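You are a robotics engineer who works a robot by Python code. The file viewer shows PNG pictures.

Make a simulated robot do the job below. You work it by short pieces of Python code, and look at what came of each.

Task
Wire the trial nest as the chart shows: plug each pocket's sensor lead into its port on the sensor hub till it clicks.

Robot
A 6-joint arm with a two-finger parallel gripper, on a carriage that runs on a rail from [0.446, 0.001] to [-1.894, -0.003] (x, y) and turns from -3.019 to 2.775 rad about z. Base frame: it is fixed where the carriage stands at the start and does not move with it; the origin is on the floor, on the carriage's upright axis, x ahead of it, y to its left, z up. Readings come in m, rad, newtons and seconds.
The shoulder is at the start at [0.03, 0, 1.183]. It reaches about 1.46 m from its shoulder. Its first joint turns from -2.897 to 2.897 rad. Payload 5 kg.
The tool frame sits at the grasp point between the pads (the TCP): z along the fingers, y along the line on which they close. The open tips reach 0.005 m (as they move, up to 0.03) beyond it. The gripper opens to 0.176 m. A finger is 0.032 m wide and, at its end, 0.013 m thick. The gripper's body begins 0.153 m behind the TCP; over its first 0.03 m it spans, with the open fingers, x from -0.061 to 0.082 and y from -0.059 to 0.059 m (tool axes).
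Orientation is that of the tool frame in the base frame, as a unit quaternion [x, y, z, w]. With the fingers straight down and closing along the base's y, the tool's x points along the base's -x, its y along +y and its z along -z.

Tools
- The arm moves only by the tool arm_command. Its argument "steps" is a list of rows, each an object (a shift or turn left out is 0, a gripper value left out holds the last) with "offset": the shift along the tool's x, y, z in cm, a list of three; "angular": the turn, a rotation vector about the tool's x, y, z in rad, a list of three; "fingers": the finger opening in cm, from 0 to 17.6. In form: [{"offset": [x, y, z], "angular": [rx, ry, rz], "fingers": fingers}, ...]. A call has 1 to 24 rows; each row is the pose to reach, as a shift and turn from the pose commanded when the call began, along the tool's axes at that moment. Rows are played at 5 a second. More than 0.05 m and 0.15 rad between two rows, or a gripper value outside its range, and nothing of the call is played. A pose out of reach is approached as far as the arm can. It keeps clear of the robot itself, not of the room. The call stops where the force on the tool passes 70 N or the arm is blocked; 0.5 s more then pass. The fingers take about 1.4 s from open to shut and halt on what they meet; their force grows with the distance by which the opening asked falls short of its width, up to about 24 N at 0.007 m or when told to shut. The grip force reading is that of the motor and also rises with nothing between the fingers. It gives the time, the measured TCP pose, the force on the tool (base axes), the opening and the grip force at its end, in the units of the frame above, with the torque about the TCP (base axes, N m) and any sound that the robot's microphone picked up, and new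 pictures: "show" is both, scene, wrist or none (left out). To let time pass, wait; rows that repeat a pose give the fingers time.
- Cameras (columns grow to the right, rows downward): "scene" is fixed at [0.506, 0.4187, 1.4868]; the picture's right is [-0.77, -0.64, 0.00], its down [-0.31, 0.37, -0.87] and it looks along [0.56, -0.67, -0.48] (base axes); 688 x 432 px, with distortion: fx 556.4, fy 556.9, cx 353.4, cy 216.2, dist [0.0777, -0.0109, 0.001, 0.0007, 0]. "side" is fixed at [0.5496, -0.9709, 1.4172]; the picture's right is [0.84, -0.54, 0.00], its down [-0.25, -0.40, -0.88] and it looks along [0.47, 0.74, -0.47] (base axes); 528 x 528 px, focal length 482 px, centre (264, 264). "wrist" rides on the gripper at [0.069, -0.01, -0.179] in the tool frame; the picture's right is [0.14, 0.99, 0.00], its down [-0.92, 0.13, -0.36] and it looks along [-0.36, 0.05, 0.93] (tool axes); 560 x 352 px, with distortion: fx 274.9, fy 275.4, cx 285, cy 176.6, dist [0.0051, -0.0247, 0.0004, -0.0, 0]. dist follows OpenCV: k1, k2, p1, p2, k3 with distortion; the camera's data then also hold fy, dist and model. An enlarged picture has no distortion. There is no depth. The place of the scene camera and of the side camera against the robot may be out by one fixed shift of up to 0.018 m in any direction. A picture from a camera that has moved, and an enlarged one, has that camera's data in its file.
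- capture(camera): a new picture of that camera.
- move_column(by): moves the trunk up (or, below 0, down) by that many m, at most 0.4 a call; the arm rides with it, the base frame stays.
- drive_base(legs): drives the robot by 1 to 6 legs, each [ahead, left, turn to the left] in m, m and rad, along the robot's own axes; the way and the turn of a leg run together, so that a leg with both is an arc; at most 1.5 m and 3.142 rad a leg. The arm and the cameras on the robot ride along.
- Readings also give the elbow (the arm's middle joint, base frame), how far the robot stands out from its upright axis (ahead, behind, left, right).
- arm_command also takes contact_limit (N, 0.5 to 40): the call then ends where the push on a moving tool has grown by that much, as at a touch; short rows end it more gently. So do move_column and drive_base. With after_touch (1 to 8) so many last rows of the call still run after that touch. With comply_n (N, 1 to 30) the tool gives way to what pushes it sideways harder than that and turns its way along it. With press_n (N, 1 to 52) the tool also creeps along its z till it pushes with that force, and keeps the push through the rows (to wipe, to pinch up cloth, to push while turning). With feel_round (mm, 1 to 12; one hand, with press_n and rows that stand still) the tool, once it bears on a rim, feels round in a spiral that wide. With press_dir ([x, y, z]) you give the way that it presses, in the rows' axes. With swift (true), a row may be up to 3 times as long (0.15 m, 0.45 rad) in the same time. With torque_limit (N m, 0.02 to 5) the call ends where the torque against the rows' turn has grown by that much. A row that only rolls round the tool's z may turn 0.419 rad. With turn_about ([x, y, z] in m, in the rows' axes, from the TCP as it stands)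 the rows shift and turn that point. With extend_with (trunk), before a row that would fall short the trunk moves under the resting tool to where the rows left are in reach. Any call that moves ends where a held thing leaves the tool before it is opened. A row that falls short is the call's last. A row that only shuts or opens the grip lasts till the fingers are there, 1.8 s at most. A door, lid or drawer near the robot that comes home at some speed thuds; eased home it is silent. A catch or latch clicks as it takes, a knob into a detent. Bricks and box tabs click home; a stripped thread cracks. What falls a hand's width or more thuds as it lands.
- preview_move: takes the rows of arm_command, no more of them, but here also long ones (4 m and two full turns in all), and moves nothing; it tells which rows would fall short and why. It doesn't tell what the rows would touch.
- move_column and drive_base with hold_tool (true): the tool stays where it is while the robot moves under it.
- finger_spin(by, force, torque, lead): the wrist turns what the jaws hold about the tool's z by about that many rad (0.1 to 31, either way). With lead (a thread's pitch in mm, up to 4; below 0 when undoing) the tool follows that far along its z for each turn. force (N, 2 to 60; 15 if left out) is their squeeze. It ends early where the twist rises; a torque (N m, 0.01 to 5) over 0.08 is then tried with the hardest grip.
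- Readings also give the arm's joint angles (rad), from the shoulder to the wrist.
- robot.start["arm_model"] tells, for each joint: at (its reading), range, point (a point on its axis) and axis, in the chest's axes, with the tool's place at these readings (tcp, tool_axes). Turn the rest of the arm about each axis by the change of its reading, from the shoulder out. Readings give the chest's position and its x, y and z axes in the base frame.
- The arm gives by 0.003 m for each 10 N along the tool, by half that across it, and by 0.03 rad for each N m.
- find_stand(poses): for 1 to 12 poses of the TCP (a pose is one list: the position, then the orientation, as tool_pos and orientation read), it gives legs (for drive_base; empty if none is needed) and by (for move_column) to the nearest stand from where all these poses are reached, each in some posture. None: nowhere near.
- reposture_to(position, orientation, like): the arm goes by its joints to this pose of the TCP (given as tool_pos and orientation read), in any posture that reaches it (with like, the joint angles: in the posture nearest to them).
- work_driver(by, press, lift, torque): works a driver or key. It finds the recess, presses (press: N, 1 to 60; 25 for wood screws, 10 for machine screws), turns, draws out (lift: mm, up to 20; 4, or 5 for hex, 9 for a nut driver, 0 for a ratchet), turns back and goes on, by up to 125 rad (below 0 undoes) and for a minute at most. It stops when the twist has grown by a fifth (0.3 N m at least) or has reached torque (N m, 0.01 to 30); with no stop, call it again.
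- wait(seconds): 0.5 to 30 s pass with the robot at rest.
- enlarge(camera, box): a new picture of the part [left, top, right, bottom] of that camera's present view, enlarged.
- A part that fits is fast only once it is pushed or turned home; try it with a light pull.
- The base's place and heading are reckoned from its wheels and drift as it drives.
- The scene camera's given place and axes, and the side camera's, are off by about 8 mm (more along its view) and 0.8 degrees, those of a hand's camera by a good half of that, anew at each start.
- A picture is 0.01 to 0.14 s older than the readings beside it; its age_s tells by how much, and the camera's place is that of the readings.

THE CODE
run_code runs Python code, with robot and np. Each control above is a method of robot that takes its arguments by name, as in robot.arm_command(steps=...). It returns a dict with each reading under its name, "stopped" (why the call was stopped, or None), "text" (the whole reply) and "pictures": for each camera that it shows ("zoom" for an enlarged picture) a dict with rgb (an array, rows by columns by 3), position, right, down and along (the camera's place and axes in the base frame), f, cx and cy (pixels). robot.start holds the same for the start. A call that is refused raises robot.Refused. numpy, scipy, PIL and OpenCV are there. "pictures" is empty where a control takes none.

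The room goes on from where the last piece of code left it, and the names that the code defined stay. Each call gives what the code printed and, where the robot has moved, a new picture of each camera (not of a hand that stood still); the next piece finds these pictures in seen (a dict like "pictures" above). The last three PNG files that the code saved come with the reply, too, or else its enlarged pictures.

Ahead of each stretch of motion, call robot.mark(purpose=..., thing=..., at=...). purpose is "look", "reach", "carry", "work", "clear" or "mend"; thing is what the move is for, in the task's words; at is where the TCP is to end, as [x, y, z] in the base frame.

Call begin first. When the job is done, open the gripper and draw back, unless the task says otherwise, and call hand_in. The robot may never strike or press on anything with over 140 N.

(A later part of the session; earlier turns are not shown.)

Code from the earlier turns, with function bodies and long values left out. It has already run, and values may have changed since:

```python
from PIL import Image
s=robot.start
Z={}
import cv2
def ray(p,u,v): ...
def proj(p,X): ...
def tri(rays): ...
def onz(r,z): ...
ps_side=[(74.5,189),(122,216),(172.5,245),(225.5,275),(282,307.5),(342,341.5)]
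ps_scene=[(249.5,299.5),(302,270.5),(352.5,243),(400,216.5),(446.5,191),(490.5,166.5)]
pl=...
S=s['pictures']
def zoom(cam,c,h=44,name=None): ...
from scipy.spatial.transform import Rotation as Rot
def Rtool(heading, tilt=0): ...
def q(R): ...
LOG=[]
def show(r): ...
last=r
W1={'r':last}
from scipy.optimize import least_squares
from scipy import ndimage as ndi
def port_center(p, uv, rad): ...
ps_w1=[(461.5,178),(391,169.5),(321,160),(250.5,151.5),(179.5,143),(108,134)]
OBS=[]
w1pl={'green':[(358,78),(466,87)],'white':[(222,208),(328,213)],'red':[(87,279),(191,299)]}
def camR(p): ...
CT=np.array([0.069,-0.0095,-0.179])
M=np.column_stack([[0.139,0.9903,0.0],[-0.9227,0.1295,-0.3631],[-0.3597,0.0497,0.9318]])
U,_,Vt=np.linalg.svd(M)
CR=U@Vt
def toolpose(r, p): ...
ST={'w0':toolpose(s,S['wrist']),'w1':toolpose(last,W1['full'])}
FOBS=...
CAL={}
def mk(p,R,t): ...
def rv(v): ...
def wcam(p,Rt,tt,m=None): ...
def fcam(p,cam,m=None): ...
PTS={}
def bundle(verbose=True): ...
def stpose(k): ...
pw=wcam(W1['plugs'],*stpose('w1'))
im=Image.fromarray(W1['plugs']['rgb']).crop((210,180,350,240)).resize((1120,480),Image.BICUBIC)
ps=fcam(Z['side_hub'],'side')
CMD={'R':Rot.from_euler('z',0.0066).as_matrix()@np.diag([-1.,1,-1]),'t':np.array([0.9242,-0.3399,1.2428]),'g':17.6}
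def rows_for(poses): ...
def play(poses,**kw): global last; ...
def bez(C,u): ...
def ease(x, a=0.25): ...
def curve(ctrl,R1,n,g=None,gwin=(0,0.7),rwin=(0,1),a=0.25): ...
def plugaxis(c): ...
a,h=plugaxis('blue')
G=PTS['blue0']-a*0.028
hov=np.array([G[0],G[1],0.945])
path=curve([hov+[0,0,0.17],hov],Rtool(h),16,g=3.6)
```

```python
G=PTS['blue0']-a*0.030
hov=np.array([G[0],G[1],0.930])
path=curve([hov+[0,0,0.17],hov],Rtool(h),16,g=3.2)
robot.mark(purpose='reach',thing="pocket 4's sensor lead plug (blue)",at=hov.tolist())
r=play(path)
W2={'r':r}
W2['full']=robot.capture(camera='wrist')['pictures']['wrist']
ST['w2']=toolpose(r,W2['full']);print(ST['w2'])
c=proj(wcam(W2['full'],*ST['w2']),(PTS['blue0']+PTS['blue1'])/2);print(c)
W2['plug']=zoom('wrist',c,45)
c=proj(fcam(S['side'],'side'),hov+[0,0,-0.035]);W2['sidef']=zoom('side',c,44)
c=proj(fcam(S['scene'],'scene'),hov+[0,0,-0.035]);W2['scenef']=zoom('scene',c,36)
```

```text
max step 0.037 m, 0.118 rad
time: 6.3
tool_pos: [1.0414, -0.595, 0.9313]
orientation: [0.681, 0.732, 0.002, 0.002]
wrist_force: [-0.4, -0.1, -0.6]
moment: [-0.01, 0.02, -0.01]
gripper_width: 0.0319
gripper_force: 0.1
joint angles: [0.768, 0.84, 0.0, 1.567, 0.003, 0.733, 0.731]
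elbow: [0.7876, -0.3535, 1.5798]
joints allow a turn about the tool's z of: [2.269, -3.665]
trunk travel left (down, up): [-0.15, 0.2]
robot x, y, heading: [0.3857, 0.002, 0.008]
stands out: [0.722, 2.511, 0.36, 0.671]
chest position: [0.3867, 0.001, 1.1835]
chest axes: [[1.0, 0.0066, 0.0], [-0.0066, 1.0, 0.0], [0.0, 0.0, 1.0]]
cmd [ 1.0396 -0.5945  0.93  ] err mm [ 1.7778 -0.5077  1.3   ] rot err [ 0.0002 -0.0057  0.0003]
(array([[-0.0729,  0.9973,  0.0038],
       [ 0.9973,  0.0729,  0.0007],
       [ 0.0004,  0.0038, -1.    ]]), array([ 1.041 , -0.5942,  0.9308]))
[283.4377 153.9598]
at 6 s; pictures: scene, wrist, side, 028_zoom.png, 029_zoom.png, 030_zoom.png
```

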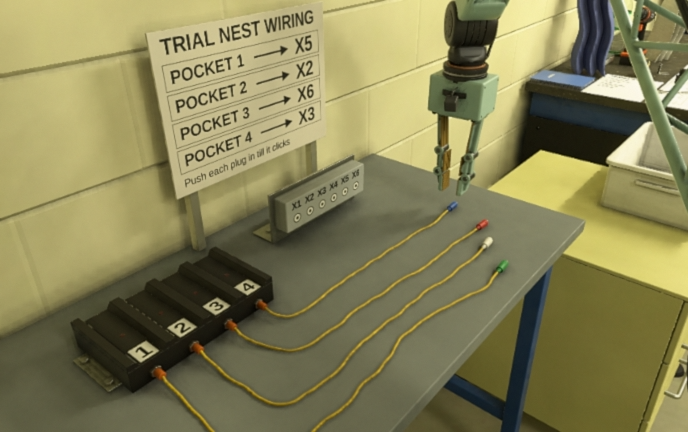

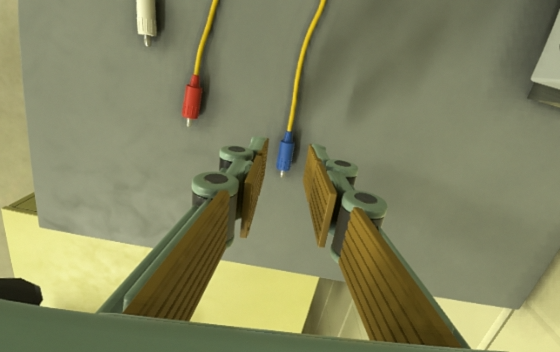

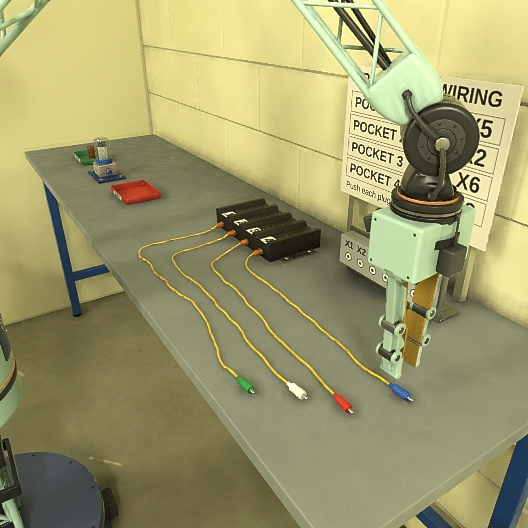

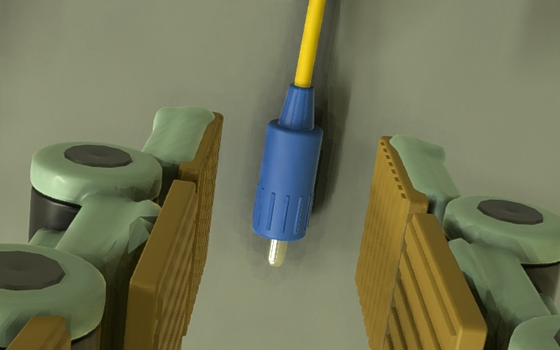

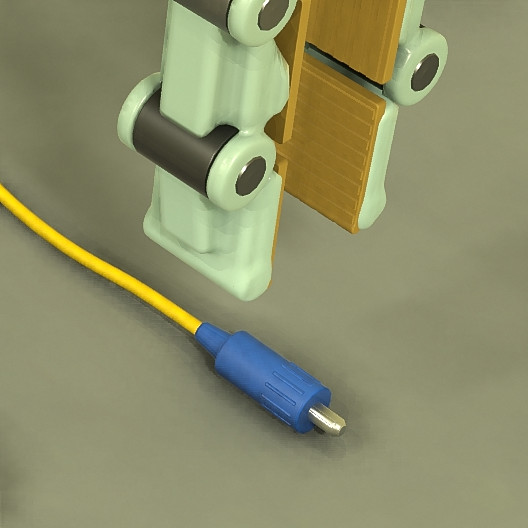

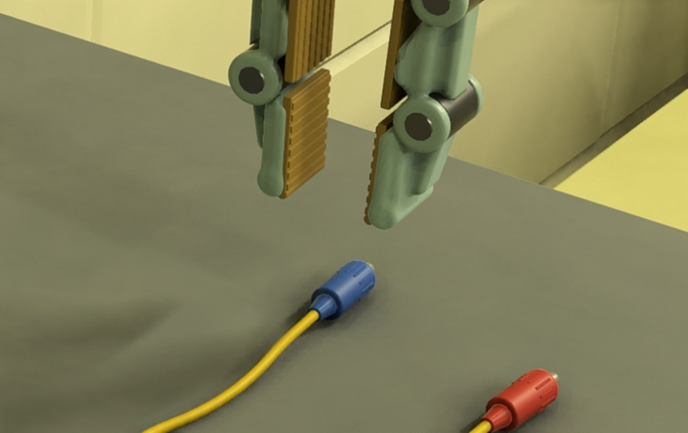

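```python
W2['plug2']=zoom('wrist',(175,70),62)
OBS+=[('w2',W2['plug'],'blue0',np.array([274.5,266]),1.2),('w2',W2['plug'],'blue1',np.array([302,88]),1.2),
('side',W2['sidef'],'blue0',np.array([344,430]),1.5),('side',W2['sidef'],'blue1',np.array([199,328]),1.5),('scene',W2['scenef'],'blue1',np.array([318,314]),1.5),('scene',W2['scenef'],'red0',np.array([556,375]),2)]
FOBS+=[('w',W2['plug'],'w2',1,-1,0,(223.5,113),2),('w',W2['plug'],'w2',1,1,0,(382,137),2),('w',W2['plug'],'w2',-1,1,0,(356,283),3),
('side',W2['sidef'],'w2',-1,1,0,(355,234),2),('side',W2['sidef'],'w2',-1,1,1,(379,101),2.5),('side',W2['sidef'],'w2',-1,-1,0,(271,288),2.5),('side',W2['sidef'],'w2',-1,-1,1,(288,160),3),
('scene',W2['scenef'],'w2',1,1,0,(287,198),2),('scene',W2['scenef'],'w2',-1,1,0,(326,169),2),('scene',W2['scenef'],'w2',1,1,1,(291,97),2.5),('scene',W2['scenef'],'w2',-1,1,1,(330,70),2.5),
('scene',W2['scenef'],'w2',1,-1,0,(364,222),2),('scene',W2['scenef'],'w2',1,-1,1,(376,126),2.5)]
def bundle(verbose=True):
    names=sorted({o[2] for o in OBS});sts=list(ST)
    def unpack(x):
        d={'mount':x[:6],'side':x[6:12],'scene':x[12:18],'fing':x[18:24]};i=24
        for k in sts: d[k]=x[i:i+6];i+=6
        pts={n:x[i+3*j:i+3*j+3] for j,n in enumerate(names)}
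        return d,pts
    def res(x,parts=False):
        d,pts=unpack(x);out=[]
        stp={k:(rv(d[k][3:])@ST[k][0],ST[k][1]+d[k][:3]) for k in sts}
        cache={}
        def cam_(cam,p):
            key=(cam,id(p))
            if key not in cache: cache[key]=fcam(p,cam,d[cam]) if cam in('side','scene') else wcam(p,*stp[cam],d['mount'])
            return cache[key]
        for cam,p,n,uv,sg in OBS: out.append((proj(cam_(cam,p),pts[n])-uv)/sg)
        hw,hy,z0,L,hy2,z2=d['fing']
        for cam,p,st,sx,sy,k,uv,sg in FOBS:
            y_,z_=(hy,z0) if st=='w1' else (hy2,z2)
            X=stp[st][1]+stp[st][0]@np.array([sx*hw,sy*y_,z_-k*L])
            out.append((proj(cam_(st if cam=='w' else cam,p),X)-uv)/sg)
        if parts: return out
        out+=[d['mount'][:3]/0.004,d['mount'][3:]/0.007,d['side'][:3]/0.012,d['side'][3:]/0.012,d['scene'][:3]/0.012,d['scene'][3:]/0.012]
        out.append((d['fing']-[0.0155,0.088,0.005,0.04,0.016,0.029])/[0.001,0.001,0.001,0.01,0.001,0.003])
        for k in sts:
            if k=='w0': out+=[d[k][:3]/[0.008,0.004,0.001],d[k][3:]/[0.0015,0.0015,0.006]]
            else: out+=[d[k][:3]/0.0006,d[k][3:]/0.0015]
        zs=np.array([pts['X%d'%i][2] for i in range(1,7)]);out.append((zs-zs.mean())/0.0002)
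        zs=np.array([pts[c+str(i)][2] for c in pl for i in(0,1)]);out.append((zs-zs.mean())/0.0006)
        return np.concatenate(out)
    x0=np.concatenate([CAL['mount'],CAL['side'],CAL['scene'],[0.0155,0.088,0.005,0.04,0.016,0.029],np.zeros(6*len(sts))]+[PTS[n] if n in PTS else tri([ray(o[1],*o[3]) for o in OBS if o[2]==n])[0] for n in names])
    sol=least_squares(res,x0,x_scale=0.001,loss='soft_l1',f_scale=2)
    d,pts=unpack(sol.x);CAL.update(d);PTS.update(pts)
    C=np.linalg.inv(sol.jac.T@sol.jac);sd,sp=unpack(np.sqrt(np.diag(C)))
    if verbose:
        print('cost',sol.cost,len(sol.fun)-len(sol.x))
        for k in d: print(k,d[k],'+-',sd[k])
        for n in names: print(n,pts[n],'+-',sp[n])
        rr=res(sol.x,True)
        for o,e in zip([(o[0],o[2]) for o in OBS]+[(o[0],)+o[2:6] for o in FOBS],rr):
            if np.abs(e).max()>2: print('big',o,e)
bundle()
Rt,tt=stpose('w2')
for i in '01': print(Rt.T@(PTS['blue'+i]-tt))
```

```text
cost 28.289495363023338 148
mount [-0.0007 -0.0007 -0.0039  0.0025 -0.0016 -0.0006] +- [0.0006 0.0006 0.0013 0.0021 0.0022 0.002 ]
side [-0.0016 -0.008  -0.0195  0.0056  0.002  -0.0009] +- [0.002  0.0021 0.002  0.0018 0.0022 0.0025]
scene [-0.0075 -0.001  -0.0099  0.0096  0.0083 -0.0098] +- [0.0027 0.0032 0.0022 0.0015 0.0021 0.0024]
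fing [0.0161 0.0894 0.005  0.0416 0.0165 0.0292] +- [0.0002 0.0005 0.0009 0.0004 0.0002 0.0013]
w0 [ 0.0019 -0.0007 -0.0001  0.0002  0.0003 -0.0006] +- [0.0019 0.0017 0.001  0.0015 0.0014 0.0031]
w1 [ 0.0001  0.     -0.0001 -0.     -0.0003  0.    ] +- [0.0006 0.0006 0.0006 0.0013 0.0014 0.0014]
w2 [-0.0001 -0.      0.0002 -0.0004  0.0002  0.0002] +- [0.0006 0.0006 0.0006 0.0015 0.0015 0.0015]
X1 [ 1.2159 -0.2731  0.9093] +- [0.0011 0.0011 0.0016]
X2 [ 1.216  -0.3111  0.9093] +- [0.0011 0.001  0.0016]
X3 [ 1.2161 -0.3491  0.9093] +- [0.001  0.0009 0.0016]
X4 [ 1.2162 -0.387   0.9093] +- [0.001  0.0008 0.0016]
X5 [ 1.2163 -0.4251  0.9093] +- [0.001  0.0008 0.0016]
X6 [ 1.2164 -0.463   0.9093] +- [0.0009 0.0008 0.0016]
blue0 [ 1.0439 -0.627   0.8567] +- [0.0007 0.0007 0.0015]
blue1 [ 1.0404 -0.5799  0.8569] +- [0.0007 0.0006 0.0015]
green0 [ 0.845  -0.4774  0.8568] +- [0.0009 0.0008 0.0015]
green1 [ 0.8415 -0.4305  0.8565] +- [0.0009 0.0008 0.0015]
red0 [ 0.948  -0.5958  0.8567] +- [0.0007 0.0008 0.0015]
red1 [ 0.95   -0.5483  0.8567] +- [0.0008 0.0007 0.0015]
white0 [ 0.9076 -0.5347  0.8568] +- [0.0008 0.0008 0.0015]
white1 [ 0.9028 -0.4875  0.8567] +- [0.0008 0.0007 0.0015]
big ('w', 'w1', -1, -1, 1) [2.2718 0.7047]
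big ('side', 'w2', -1, 1, 1) [-0.8538  2.2132]
[-0.0329  0.0004  0.0742]
[0.0143 0.0003 0.0741]
at 6 s; pictures: 032_zoom.png
```

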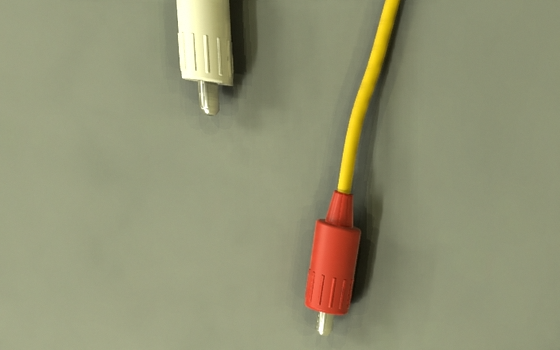

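```python
OBS+=[('w2',W2['plug2'],'red0',np.array([324,335]),1.2),('w2',W2['plug2'],'red1',np.array([344.5,193]),1.2),('w2',W2['plug2'],'white0',np.array([210,114]),2)]
bundle(False)
Rt,tt=stpose('w2');tipT=Rt.T@(PTS['blue0']-tt);print(tipT)
d=np.array([tipT[0]+0.031,tipT[1],tipT[2]-0.0243])
tgt=CMD['t']+Rt@d;print(tgt)
robot.mark(purpose='reach',thing="pocket 4's sensor lead plug (blue)",at=tgt.tolist())
path=curve([tgt],CMD['R'],5,a=0.35)
path+=[(CMD['R'],tgt,0.0)]
r=play(path)
W3={'r':r}
W3['full']=robot.capture(camera='wrist')['pictures']['wrist']
W3['plug']=zoom('wrist',(286,180),44)
c=proj(fcam(S['side'],'side'),tgt+[0,0,-0.02]);W3['sidef']=zoom('side',c,44)
c=proj(fcam(S['scene'],'scene'),tgt+[0,0,-0.02]);W3['scenef']=zoom('scene',c,36)
```

```text
[-0.0329  0.0004  0.0742]
[ 1.0403 -0.5964  0.8801]
max step 0.015 m, 0.000 rad
time: 8.3
tool_pos: [1.0413, -0.5967, 0.8805]
orientation: [0.68, 0.733, 0.002, 0.002]
wrist_force: [-0.1, 0.0, 0.1]
moment: [-0.05, 0.0, 0.01]
gripper_width: 0.014
gripper_force: 23.7
joint angles: [0.771, 0.897, 0.0, 1.573, 0.005, 0.67, 0.728]
elbow: [0.8009, -0.3705, 1.5552]
joints allow a turn about the tool's z of: [2.269, -3.665]
trunk travel left (down, up): [-0.15, 0.2]
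robot x, y, heading: [0.3857, 0.002, 0.008]
stands out: [0.722, 2.511, 0.36, 0.674]
chest position: [0.3867, 0.001, 1.1835]
chest axes: [[1.0, 0.0067, 0.0], [-0.0067, 1.0, 0.0], [0.0, 0.0, 1.0]]
cmd [ 1.0403 -0.5964  0.8801] err mm [ 1.005  -0.3197  0.3744] rot err [ 0.0002 -0.0057  0.0032]
at 8 s; pictures: scene, wrist, side, 035_zoom.png, 036_zoom.png, 037_zoom.png
```

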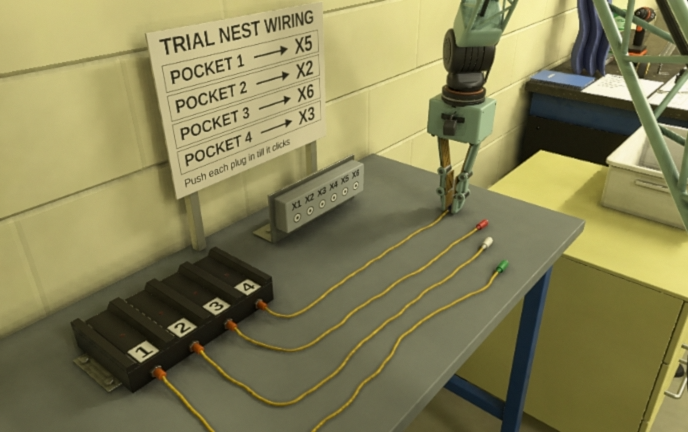

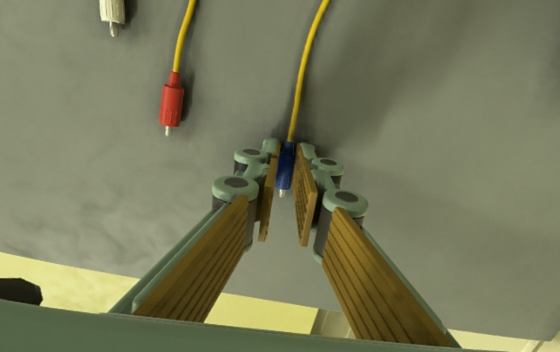

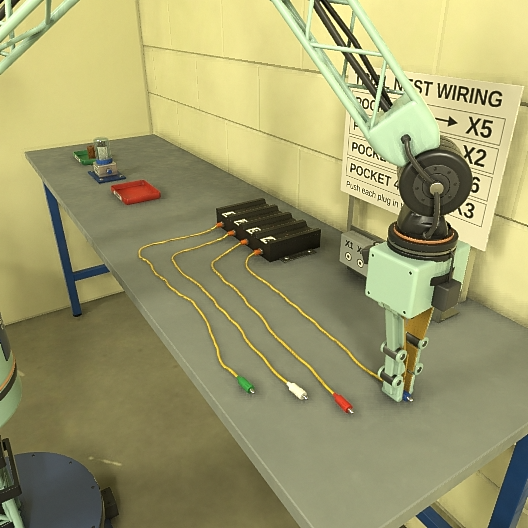

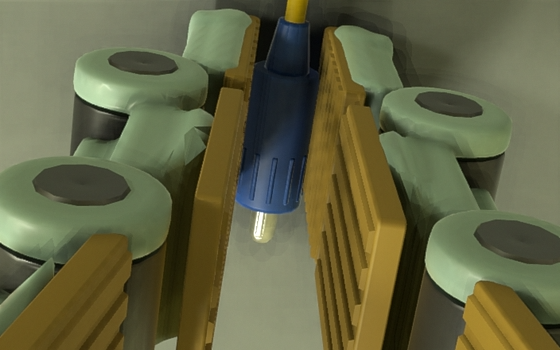

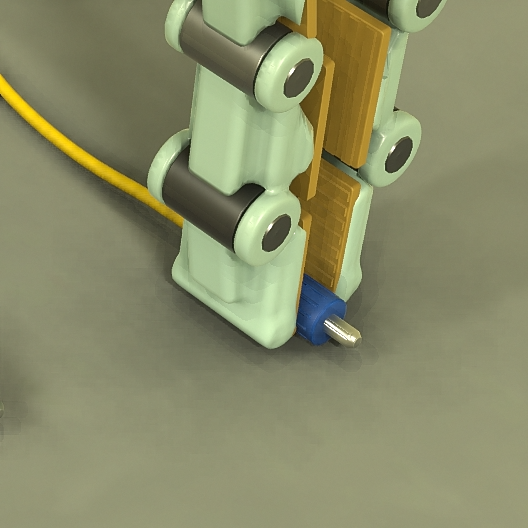

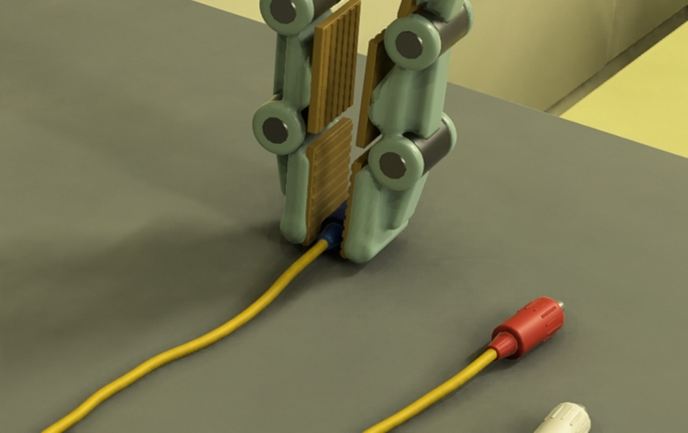

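```python
Rt,tt=toolpose(r,W3['full'])
X,e=tri([ray(wcam(W3['plug'],Rt,tt),262,243),ray(fcam(W3['sidef'],'side'),360,342)]);print(X,e,Rt.T@(X-tt))
X1,e=tri([ray(wcam(W3['plug'],Rt,tt),295.5,23),ray(fcam(W3['scenef'],'scene'),326,241)]);print(X1,e,Rt.T@(X1-tt))
TIP=np.array([-0.031,0,0.0238])
HH=0.003
R0=Rtool(HH)
def preport(n,gap): return PTS[n]-R0@TIP-gap*np.array([np.cos(HH),np.sin(HH),0])
pre=preport('X3',0.015)-np.array([0.001,0,0.0005]);print(pre)
t0=CMD['t']
path=curve([t0+[0,0,0.10],pre+[-0.10,-0.06,0.03],pre+[-0.05,0,0],pre],R0,16,rwin=(0.08,0.9))
print(np.array([p[1] for p in path]))
print(robot.preview_move(steps=rows_for(path))['text'])
robot.mark(purpose='carry',thing="pocket 4's sensor lead plug (blue) to port X3",at=pre.tolist())
r=play(path)
def look(r,name,port):
    W={'r':r}
    W['full']=robot.capture(camera='wrist')['pictures']['wrist']
    W['pose']=toolpose(r,W['full'])
    W['plug']=zoom('wrist',(284,184),44)
    X=PTS[port]+[-0.02,0,0.003]
    W['side']=zoom('side',proj(fcam(S['side'],'side'),X),44)
    W['scene']=zoom('scene',proj(fcam(S['scene'],'scene'),X),36)
    return W
W4=look(r,'w4','X3')
```

```text
[ 1.0439 -0.6268  0.8558] [0.0, 0.0] [-0.0308  0.0002  0.0246]
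[ 1.0394 -0.5794  0.8576] [0.9, 0.9] [ 0.0168 -0.0007  0.0229]
[ 1.1692 -0.3493  0.9327]
max step 0.028 m, 0.143 rad
[[ 1.0403 -0.5963  0.8836]
 [ 1.0405 -0.5949  0.8939]
 [ 1.0416 -0.5887  0.9099]
 [ 1.0446 -0.5726  0.9277]
 [ 1.0496 -0.5488  0.9407]
 [ 1.0558 -0.5229  0.9482]
 [ 1.063  -0.4964  0.952 ]
 [ 1.0713 -0.47    0.9531]
 [ 1.0809 -0.444   0.9522]
 [ 1.092  -0.4188  0.9496]
 [ 1.1053 -0.3948  0.9456]
 [ 1.1217 -0.3731  0.9406]
 [ 1.1399 -0.3578  0.936 ]
 [ 1.1555 -0.351   0.9334]
 [ 1.1658 -0.3494  0.9327]
 [ 1.1692 -0.3493  0.9327]]
every row is in reach
time: 12.1
tool_pos: [1.1703, -0.3474, 0.9332]
orientation: [-0.003, 1.0, -0.001, -0.001]
wrist_force: [-0.2, 1.2, -0.7]
moment: [0.0, -0.02, 0.0]
gripper_width: 0.014
gripper_force: 23.5
joint angles: [0.44, 0.805, 0.0, 1.649, -0.002, 0.691, -0.438]
elbow: [0.8671, -0.2094, 1.6004]
joints allow a turn about the tool's z of: [3.316, -2.443]
trunk travel left (down, up): [-0.15, 0.2]
robot x, y, heading: [0.3857, 0.002, 0.008]
stands out: [0.853, 2.511, 0.36, 0.42]
chest position: [0.3866, 0.001, 1.1835]
chest axes: [[1.0, 0.0067, 0.0001], [-0.0067, 1.0, 0.0], [-0.0001, 0.0, 1.0]]
cmd [ 1.1692 -0.3493  0.9327] err mm [1.0854 1.8574 0.5487] rot err [-0.002  0.002  0.003]
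at 12 s; pictures: scene, wrist, side, 042_zoom.png, 043_zoom.png, 044_zoom.png
```

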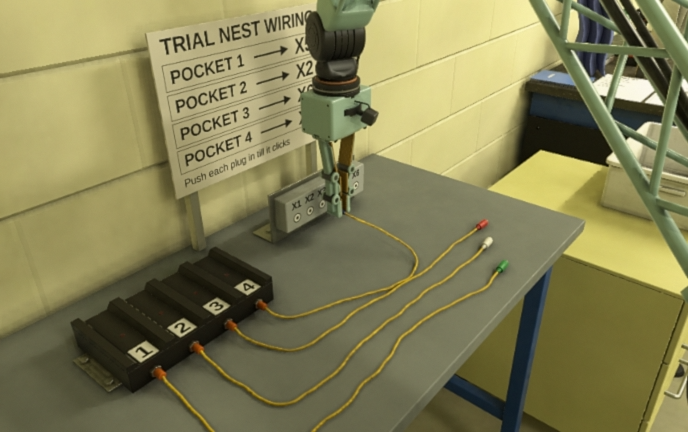

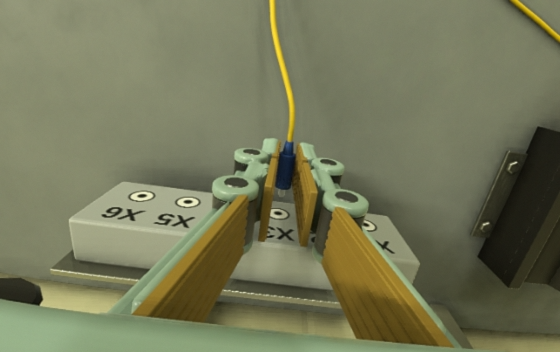

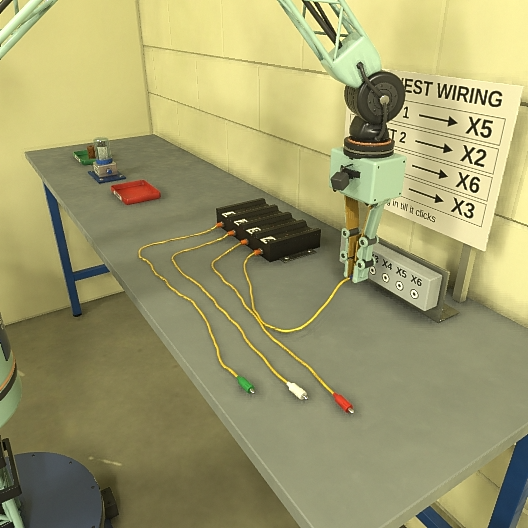

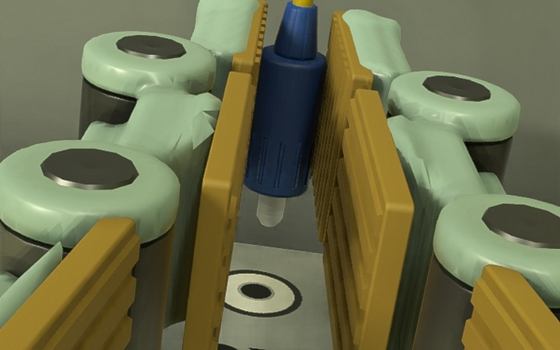

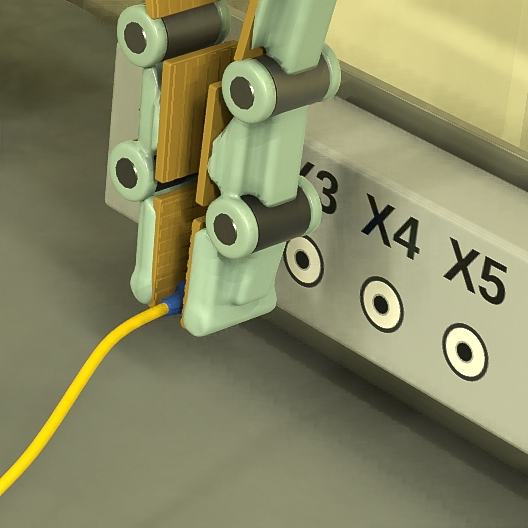

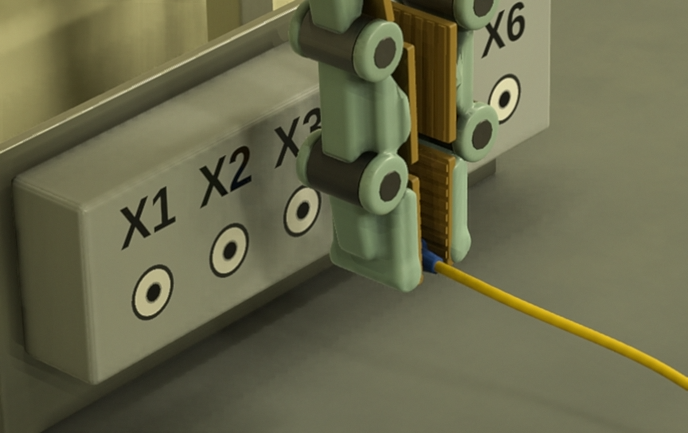

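```python
ST['w4']=W4['pose']
W4['x56']=zoom('wrist',(165,200),29)
W4['x3']=zoom('wrist',(281,200),29)
for p,n,rad in((W4['x56'],'X6',100),(W4['x56'],'X5',100),(W4['x3'],'X3',90)):
    uv=proj(wcam(p,*W4['pose']),PTS[n]);print(n,uv)
def hole_center(p,uv,win=25):
    g=p['rgb'].astype(float).mean(2);u,v=int(round(uv[0])),int(round(uv[1]))
    sub=g[max(v-win,0):v+win+1,max(u-2*win,0):u+2*win+1];ov,ou=max(v-win,0),max(u-2*win,0)
    th=sub.min()+0.35*(np.percentile(sub,95)-sub.min())
    lab,n=ndi.label(sub<th);best=None
    for i in range(1,n+1):
        m=lab==i
        if m.sum()<30: continue
        cy,cx=ndi.center_of_mass(m)
        if not m[int(round(cy)),int(round(cx))]: continue
        dd=np.hypot(cx+ou-uv[0],cy+ov-uv[1])
        if best is None or dd<best[0]: best=(dd,np.array([cx+ou,cy+ov]),m.sum())
    return best[1],best[2]
for p,n in((W4['x56'],'X6'),(W4['x56'],'X5'),(W4['x3'],'X3')):
    uv=proj(wcam(p,*W4['pose']),PTS[n]);c,ar=hole_center(p,uv);print(n,uv,c,ar)
    OBS.append(('w4',p,n,c,0.8))
FOBS_extra=[]
bundle()
Rt,tt=stpose('w4')
print('X3 in tool',Rt.T@(PTS['X3']-tt))
X1,e=tri([ray(wcam(W4['plug'],Rt,tt),302,6),ray(fcam(W4['scene'],'scene'),437,266),ray(fcam(W4['side'],'side'),166,307)]);print('rear',X1,e,Rt.T@(X1-tt))
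o,d=ray(wcam(W4['plug'],np.eye(3),np.zeros(3)),268.5,226.5);print('tip',o+d*(0.0243-o[2])/d[2])
o,d=ray(wcam(W3['plug'],np.eye(3),np.zeros(3)),262,243);print('tip before',o+d*(0.0243-o[2])/d[2])
```

```text
X6 [134.0282 150.2537]
X5 [411.8747 186.1392]
X3 [253.9601 256.2679]
X6 [134.0282 150.2537] [141.5518 149.0242] 868
X5 [411.8747 186.1392] [419.6698 184.9178] 839
X3 [253.9601 256.2679] [261.6215 254.9125] 811
cost 29.608944795731734 160
mount [-0.0008 -0.001  -0.004   0.0018 -0.0015 -0.0016] +- [0.0005 0.0005 0.0011 0.0019 0.0019 0.0017]
side [-0.0011 -0.0084 -0.0197  0.0061  0.0023 -0.    ] +- [0.0017 0.0017 0.0019 0.0017 0.0018 0.002 ]
scene [-0.0084 -0.0005 -0.0095  0.0097  0.0084 -0.0092] +- [0.0022 0.0023 0.002  0.0015 0.0018 0.0021]
fing [0.0161 0.0895 0.005  0.0416 0.0165 0.0293] +- [0.0002 0.0004 0.0009 0.0004 0.0002 0.0012]
w0 [ 0.0017 -0.0007 -0.0001  0.0002  0.0002 -0.0011] +- [0.0018 0.0017 0.001  0.0015 0.0014 0.003 ]
w1 [-0.      0.0002  0.      0.0001 -0.0002  0.    ] +- [0.0005 0.0005 0.0005 0.0012 0.0014 0.0012]
w2 [-0.0001  0.0002  0.0001 -0.0004  0.0003  0.0006] +- [0.0005 0.0005 0.0005 0.0015 0.0015 0.0015]
w4 [ 0.0001 -0.0004 -0.     -0.     -0.     -0.    ] +- [0.0005 0.0005 0.0005 0.0014 0.0015 0.0013]
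X1 [ 1.2157 -0.2724  0.9092] +- [0.0007 0.0006 0.0013]
X2 [ 1.2159 -0.3105  0.9092] +- [0.0007 0.0006 0.0013]
X3 [ 1.216  -0.3485  0.9092] +- [0.0006 0.0005 0.0012]
X4 [ 1.2162 -0.3864  0.9092] +- [0.0006 0.0005 0.0012]
X5 [ 1.2163 -0.4245  0.9092] +- [0.0006 0.0005 0.0012]
X6 [ 1.2164 -0.4625  0.9092] +- [0.0006 0.0005 0.0012]
blue0 [ 1.0439 -0.6267  0.8567] +- [0.0006 0.0006 0.0013]
blue1 [ 1.0404 -0.5796  0.8568] +- [0.0006 0.0006 0.0012]
green0 [ 0.8449 -0.4771  0.8567] +- [0.0007 0.0007 0.0013]
green1 [ 0.8414 -0.4303  0.8564] +- [0.0007 0.0007 0.0013]
red0 [ 0.9479 -0.5952  0.8567] +- [0.0006 0.0006 0.0013]
red1 [ 0.9501 -0.548   0.8565] +- [0.0006 0.0006 0.0013]
white0 [ 0.9075 -0.5342  0.8567] +- [0.0006 0.0006 0.0013]
white1 [ 0.9028 -0.4872  0.8566] +- [0.0007 0.0007 0.0013]
big ('w', 'w1', -1, -1, 1) [2.2988 0.6534]
big ('side', 'w2', -1, 1, 1) [-0.7897  2.283 ]
X3 in tool [-0.0457 -0.0009  0.0234]
rear [ 1.153  -0.3482  0.909 ] [0.1, 0.3, 0.2] [ 0.0173 -0.0003  0.0238]
tip [-0.0306 -0.0002  0.0243]
tip before [-0.0307  0.0001  0.0243]
at 12 s; pictures: 046_zoom.png, 047_zoom.png
```

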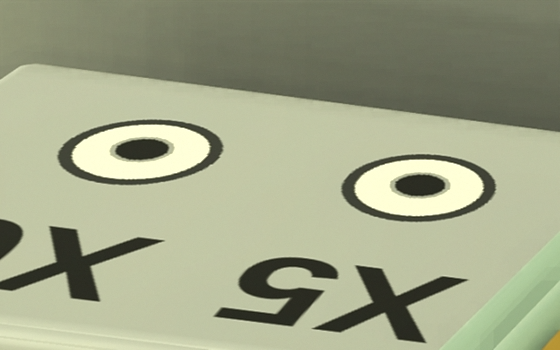

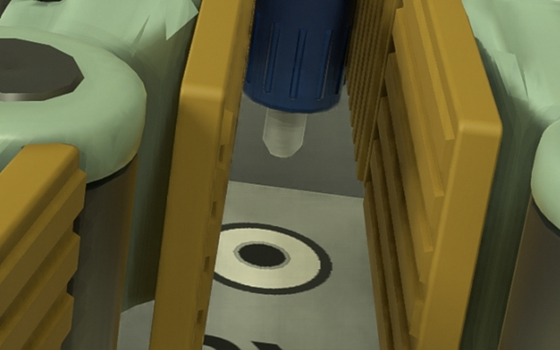

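```python
def push_path(dy,dz,gap,depth=0.012,step=0.001):
    R=CMD['R'];t0=CMD['t'].copy();xs=[]
    n=max(1,int(np.ceil((gap-0.003)/0.004)))
    poses=[(R,t0+R@np.array([-(gap-0.003)*(i+1)/n,dy*min(1,(i+1)/max(n-1,1)),dz*min(1,(i+1)/max(n-1,1))]),None) for i in range(n)]
    x=gap-0.003
    while x<gap+depth-1e-6:
        x+=step;poses.append((R,t0+R@np.array([-x,dy,dz]),None))
    return poses
path=push_path(-0.0007,-0.0006,0.0151)
print(len(path),path[-1][1])
robot.mark(purpose='work',thing="pocket 4's sensor lead plug (blue) into port X3",at=path[-1][1].tolist())
r=play(path,contact_limit=20)
W5=look(r,'w5','X3')
```

```text
19 [ 1.1963 -0.3499  0.9333]
time: 16.1
tool_pos: [1.1911, -0.3495, 0.9335]
orientation: [-0.002, 1.0, 0.0, -0.004]
wrist_force: [-11.4, -1.0, 0.4]
moment: [0.01, 0.22, -0.02]
gripper_width: 0.014
gripper_force: 23.7
joint angles: [0.429, 0.827, 0.0, 1.59, -0.007, 0.731, -0.422]
elbow: [0.8798, -0.2059, 1.5897]
joints allow a turn about the tool's z of: [3.316, -2.443]
trunk travel left (down, up): [-0.15, 0.2]
robot x, y, heading: [0.3856, 0.002, 0.008]
stands out: [0.876, 2.511, 0.36, 0.42]
chest position: [0.3862, 0.001, 1.1835]
chest axes: [[1.0, 0.0065, 0.0004], [-0.0065, 1.0, 0.0], [-0.0004, 0.0, 1.0]]
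cmd [ 1.1963 -0.3499  0.9333] err mm [-5.2166  0.3761  0.2487] rot err [-0.     0.008  0.001]
at 16 s; pictures: scene, wrist, side, 050_zoom.png, 051_zoom.png, 052_zoom.png
```

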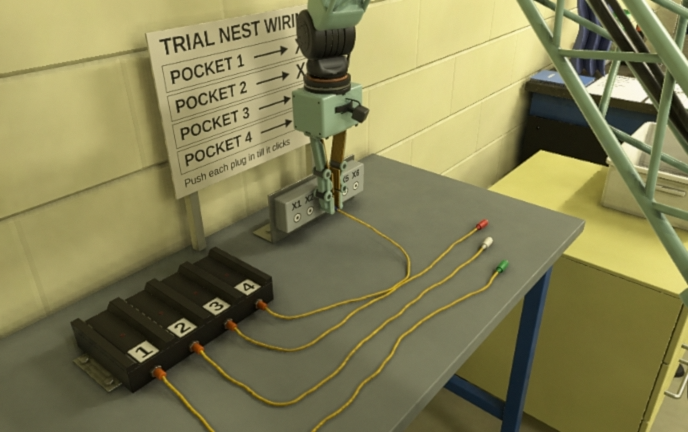

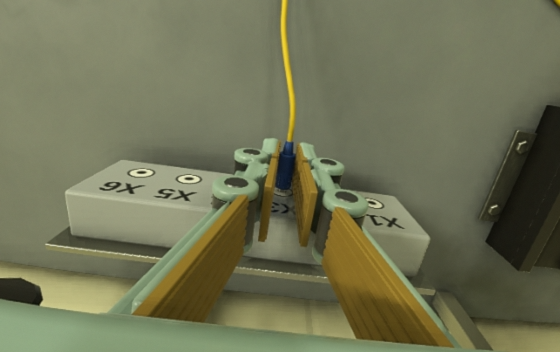

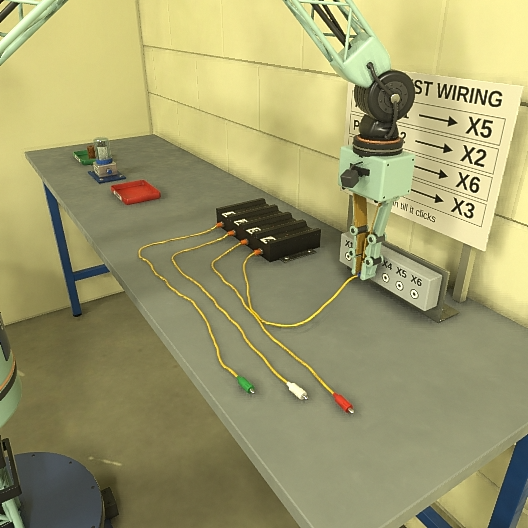

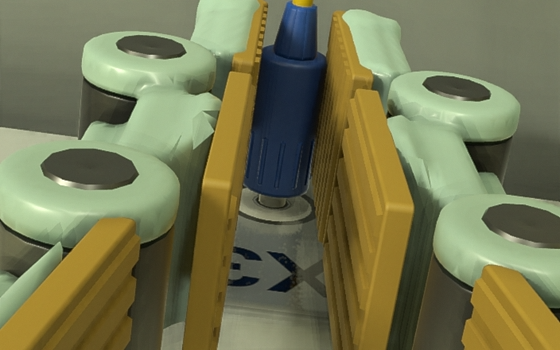

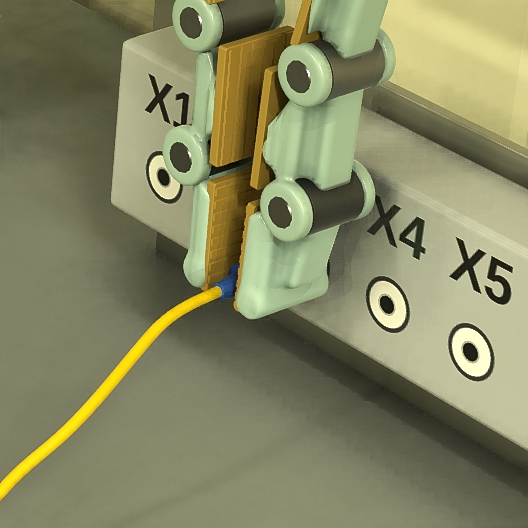

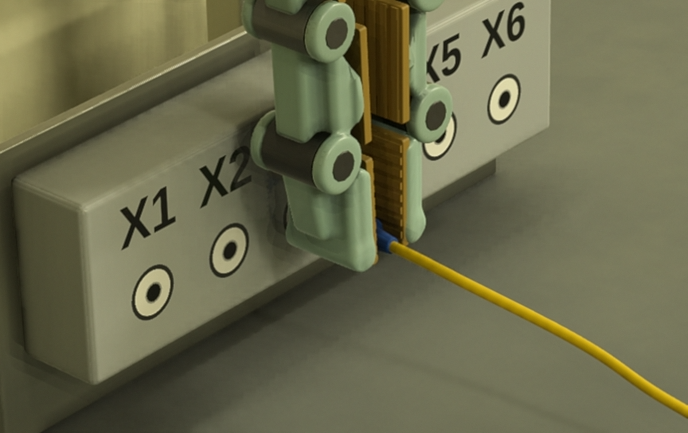

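```python
R=CMD['R'];t0=CMD['t'].copy()
path=[(R,t0+R@np.array([-0.001*(i+1),0,0]),None) for i in range(7)]
robot.mark(purpose='work',thing="pocket 4's sensor lead plug (blue) into port X3",at=[1.196,-0.3495,0.9335])
r=play(path,contact_limit=15)
print(r.keys())
W6=look(r,'w6','X3')
```

```text
time: 17.7
tool_pos: [1.1973, -0.3493, 0.934]
orientation: [-0.002, 1.0, 0.0, -0.008]
wrist_force: [-20.3, 0.8, 1.7]
moment: [0.08, 0.42, 0.03]
gripper_width: 0.014
gripper_force: 23.4
joint angles: [0.426, 0.836, 0.0, 1.571, -0.009, 0.749, -0.417]
elbow: [0.8869, -0.2074, 1.5842]
joints allow a turn about the tool's z of: [3.316, -2.443]
trunk travel left (down, up): [-0.15, 0.2]
robot x, y, heading: [0.3856, 0.002, 0.008]
stands out: [0.883, 2.511, 0.36, 0.42]
chest position: [0.3864, 0.0008, 1.1833]
chest axes: [[1.0, 0.0064, 0.0007], [-0.0064, 1.0, -0.0001], [-0.0008, 0.0001, 1.0]]
heard: snap
cmd [ 1.2033 -0.3499  0.9333] err mm [-6.0165  0.5551  0.7487] rot err [-0.     0.016  0.001]
dict_keys(['stopped', 'text', 'time', 'tool_pos', 'orientation', 'wrist_force', 'moment', 'gripper_width', 'gripper_force', 'joint angles', 'elbow', "joints allow a turn about the tool's z of", 'trunk travel left (down, up)', 'robot x, y, heading', 'stands out', 'chest position', 'chest axes', 'heard', 'pictures'])
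at 18 s; pictures: scene, wrist, side, 056_zoom.png, 057_zoom.png, 058_zoom.png
```

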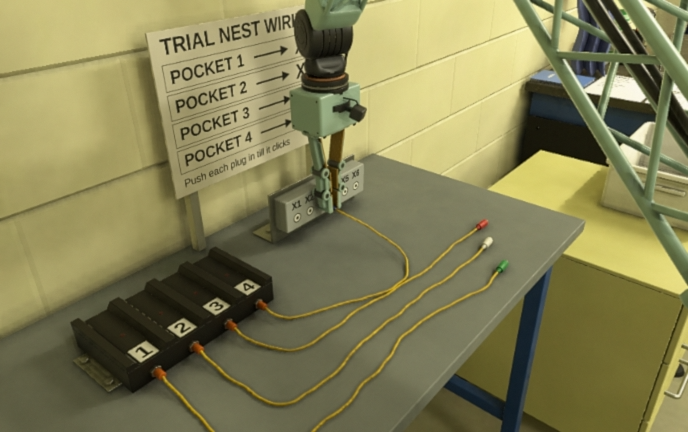

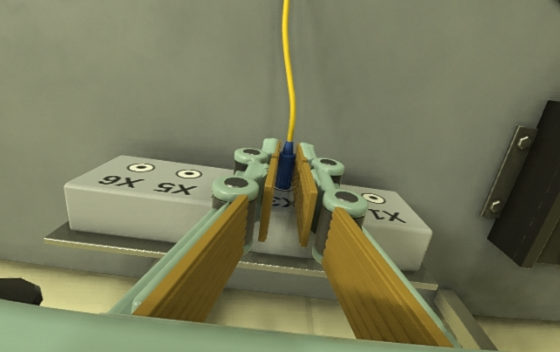

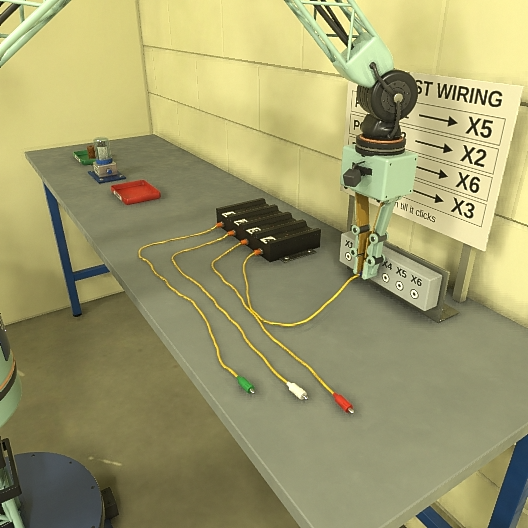

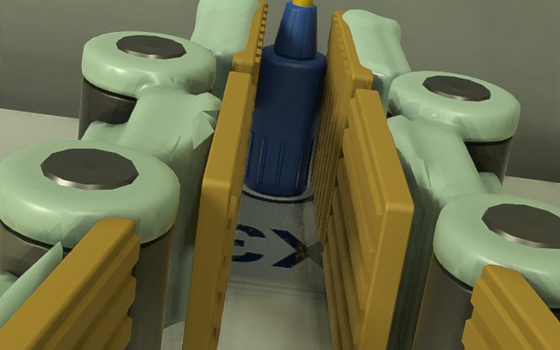

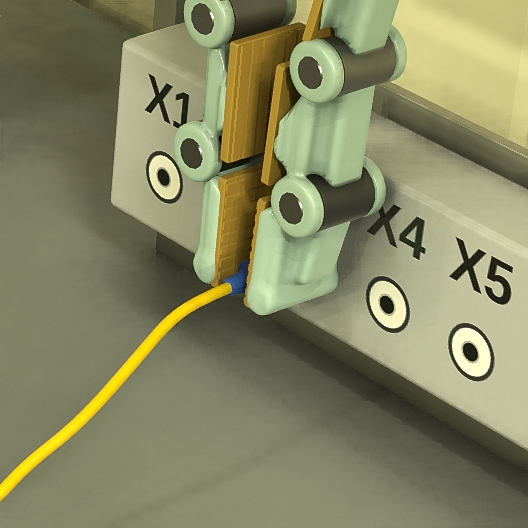

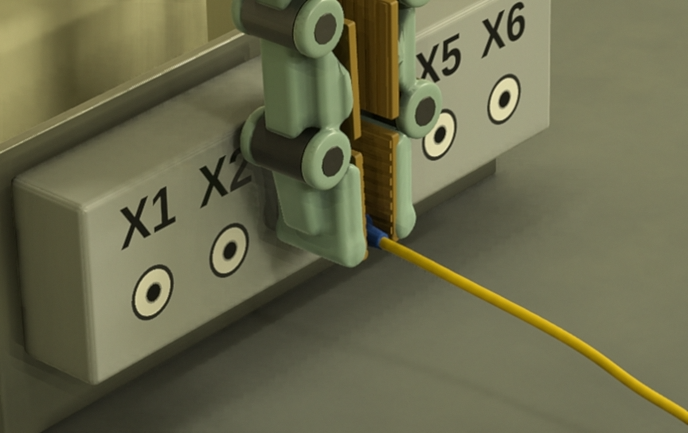

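```python
R=CMD['R'];t0=CMD['t'].copy()
path=[(R,t0+R@np.array([x,0,0]),None) for x in (0.003,0.006,0.0085,0.0097,0.0097,0.0097)]
robot.mark(purpose='work',thing="pocket 4's sensor lead plug (blue): light pull check in X3",at=path[-1][1].tolist())
r=play(path)
W7={'full':robot.capture(camera='wrist')['pictures']['wrist']}
W7['plug']=zoom('wrist',(284,184),44)
```

```text
time: 19.0
tool_pos: [1.1969, -0.3493, 0.9335]
orientation: [-0.002, 1.0, -0.001, 0.002]
wrist_force: [3.5, 0.1, -2.7]
mean force: [3.48, -0.13, -3.83]
moment: [0.02, -0.01, 0.0]
gripper_width: 0.014
gripper_force: 23.7
joint angles: [0.429, 0.827, 0.0, 1.592, 0.0, 0.719, -0.428]
elbow: [0.8808, -0.2053, 1.5892]
joints allow a turn about the tool's z of: [3.316, -2.443]
trunk travel left (down, up): [-0.15, 0.2]
robot x, y, heading: [0.3858, 0.002, 0.008]
stands out: [0.877, 2.511, 0.36, 0.42]
chest position: [0.3863, 0.0009, 1.1825]
chest axes: [[1.0, 0.007, -0.0003], [-0.007, 1.0, 0.0], [0.0003, 0.0, 1.0]]
cmd [ 1.1936 -0.3499  0.9333] err mm [3.2834 0.5842 0.2487] rot err [-0.002 -0.004  0.001]
at 19 s; pictures: scene, wrist, side, 062_zoom.png
```

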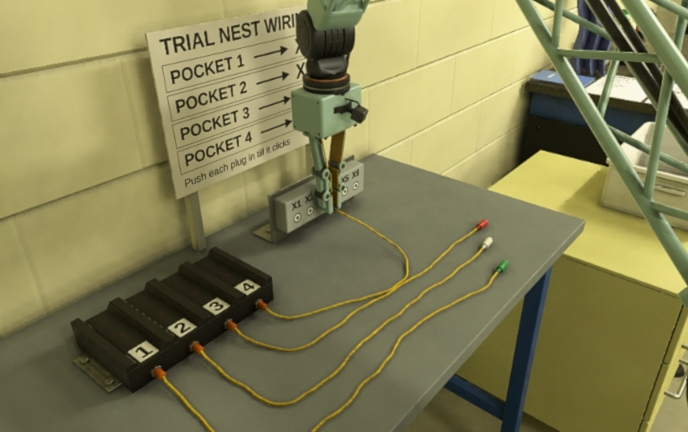

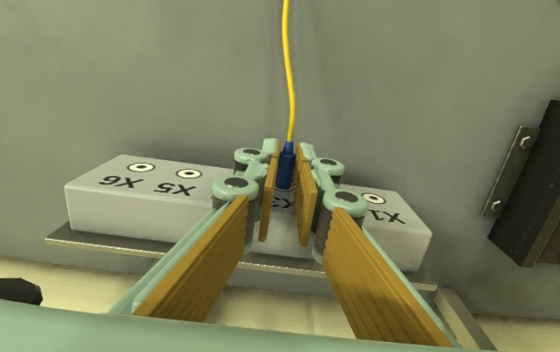

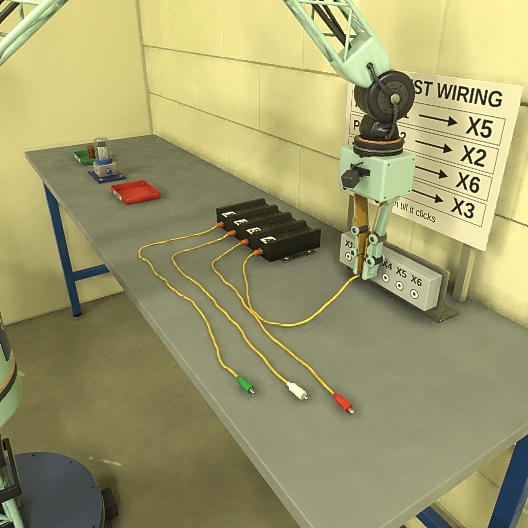

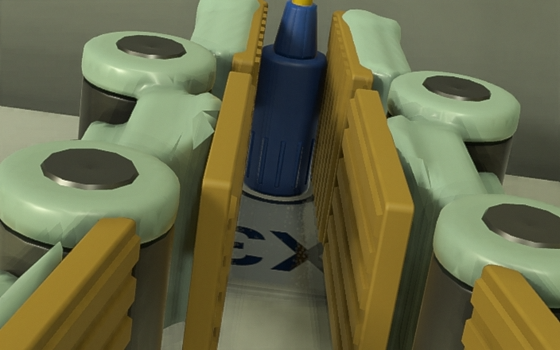

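```python
zc=zoom('side',(270,318),44)
zp=robot.enlarge(camera='side',box=[225,350,425,430])['pictures']['zoom']
zs=zoom('scene',(400,280),36)
pc=fcam(zp,'side')
for c in('red','white','green'): print(c,proj(pc,PTS[c+'0']),proj(pc,PTS[c+'1']))
```

```text
red [337.6211 323.8711] [287.5198 273.5442]
white [216.9213 286.8862] [165.0137 244.3616]
green [ 76.8379 270.0442] [ 33.4347 228.4936]
at 19 s; pictures: 064_zoom.png, 065_zoom.png, 066_zoom.png
```

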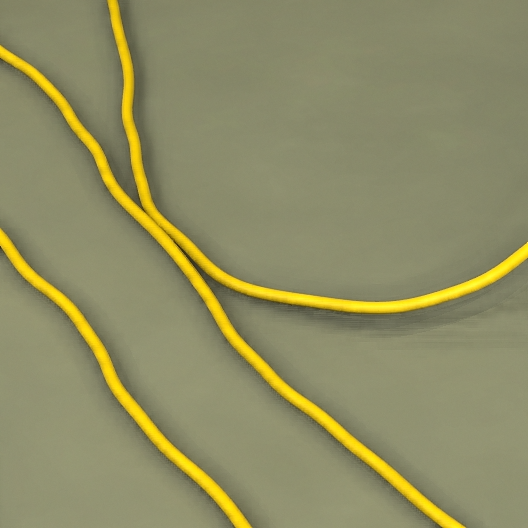

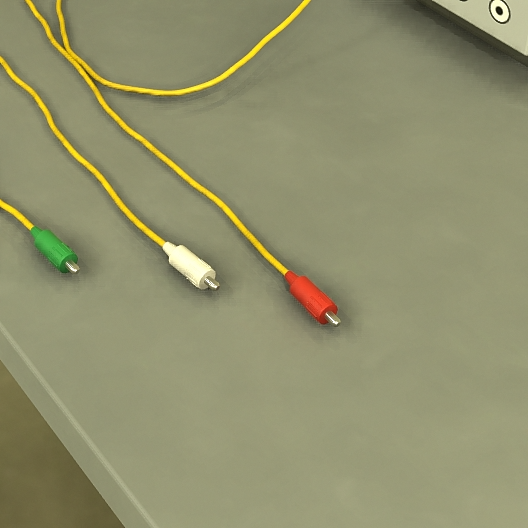

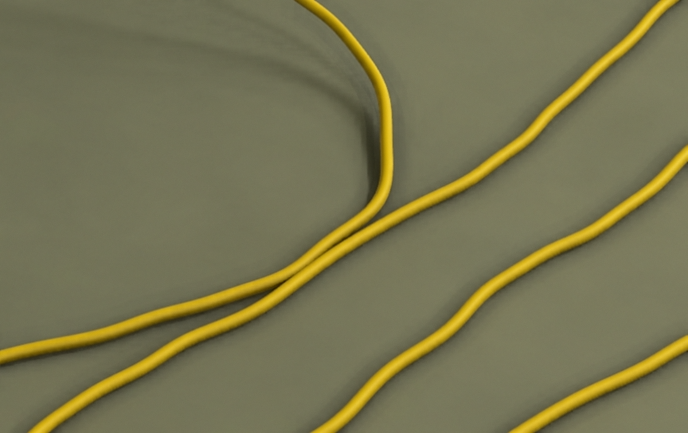

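```python
def release(thing,op=3.2):
    R=CMD['R'];t0=CMD['t'].copy();t1=t0+np.array([-0.008,0,0.035])
    robot.mark(purpose='clear',thing=thing,at=t1.tolist())
    path=[(R,t0,op)]+curve([t0+[0,0,0.02],t1],R,4,a=0.35)
    return play(path)
def reach(c,thing,n=18,go=True):
    a,h=plugaxis(c);R1=Rtool(h)
    G=PTS[c+'0']-a*0.031;G[2]=0.8567+0.0243;G=G-np.array([0.001,0,0.0007])
    t0=CMD['t'].copy()
    path=curve([t0+[-0.05,0,0.04],G+[0,0,0.15],G+[0,0,0.085],G],R1,n,g=3.2,rwin=(0.02,0.8))
    print(np.array([p[1] for p in path]))
    print(robot.preview_move(steps=rows_for(path))['text'])
    if not go: return path
    robot.mark(purpose='reach',thing=thing,at=G.tolist())
    return play(path+[(R1,G,0.0)])
r=release("pocket 4's sensor lead plug (blue) in X3")
reach('red','x',go=False);
```

```text
max step 0.013 m, 0.000 rad
time: 21.3
tool_pos: [1.1846, -0.3493, 0.9699]
orientation: [-0.002, 1.0, 0.0, 0.002]
wrist_force: [0.2, 0.3, 0.5]
moment: [-0.03, 0.04, 0.02]
gripper_width: 0.0319
gripper_force: 0.1
joint angles: [0.435, 0.78, 0.0, 1.606, 0.002, 0.754, -0.435]
elbow: [0.8601, -0.1983, 1.613]
joints allow a turn about the tool's z of: [3.316, -2.443]
trunk travel left (down, up): [-0.15, 0.2]
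robot x, y, heading: [0.3857, 0.002, 0.008]
stands out: [0.866, 2.511, 0.36, 0.42]
chest position: [0.3859, 0.0012, 1.1825]
chest axes: [[1.0, 0.0066, 0.0], [-0.0066, 1.0, -0.0002], [0.0, 0.0002, 1.0]]
cmd [ 1.1856 -0.3499  0.9683] err mm [-1.0166  0.5842  1.6487] rot err [ 0.    -0.004  0.001]
max step 0.030 m, 0.144 rad
[[ 1.183  -0.3501  0.9702]
 [ 1.1748 -0.3524  0.9754]
 [ 1.1613 -0.3594  0.9818]
 [ 1.143  -0.372   0.9884]
 [ 1.1208 -0.3898  0.9943]
 [ 1.0987 -0.4094  0.9983]
 [ 1.077  -0.4297  1.0006]
 [ 1.0556 -0.4506  1.0013]
 [ 1.0346 -0.4717  1.    ]
 [ 1.0141 -0.493   0.9964]
 [ 0.9941 -0.5141  0.9895]
 [ 0.9756 -0.5341  0.9777]
 [ 0.9603 -0.5509  0.9586]
 [ 0.9515 -0.5607  0.9329]
 [ 0.9489 -0.5637  0.9101]
 [ 0.9484 -0.5642  0.8936]
 [ 0.9483 -0.5643  0.8836]
 [ 0.9483 -0.5643  0.8803]]
every row is in reach
at 21 s; pictures: scene, wrist, side
```

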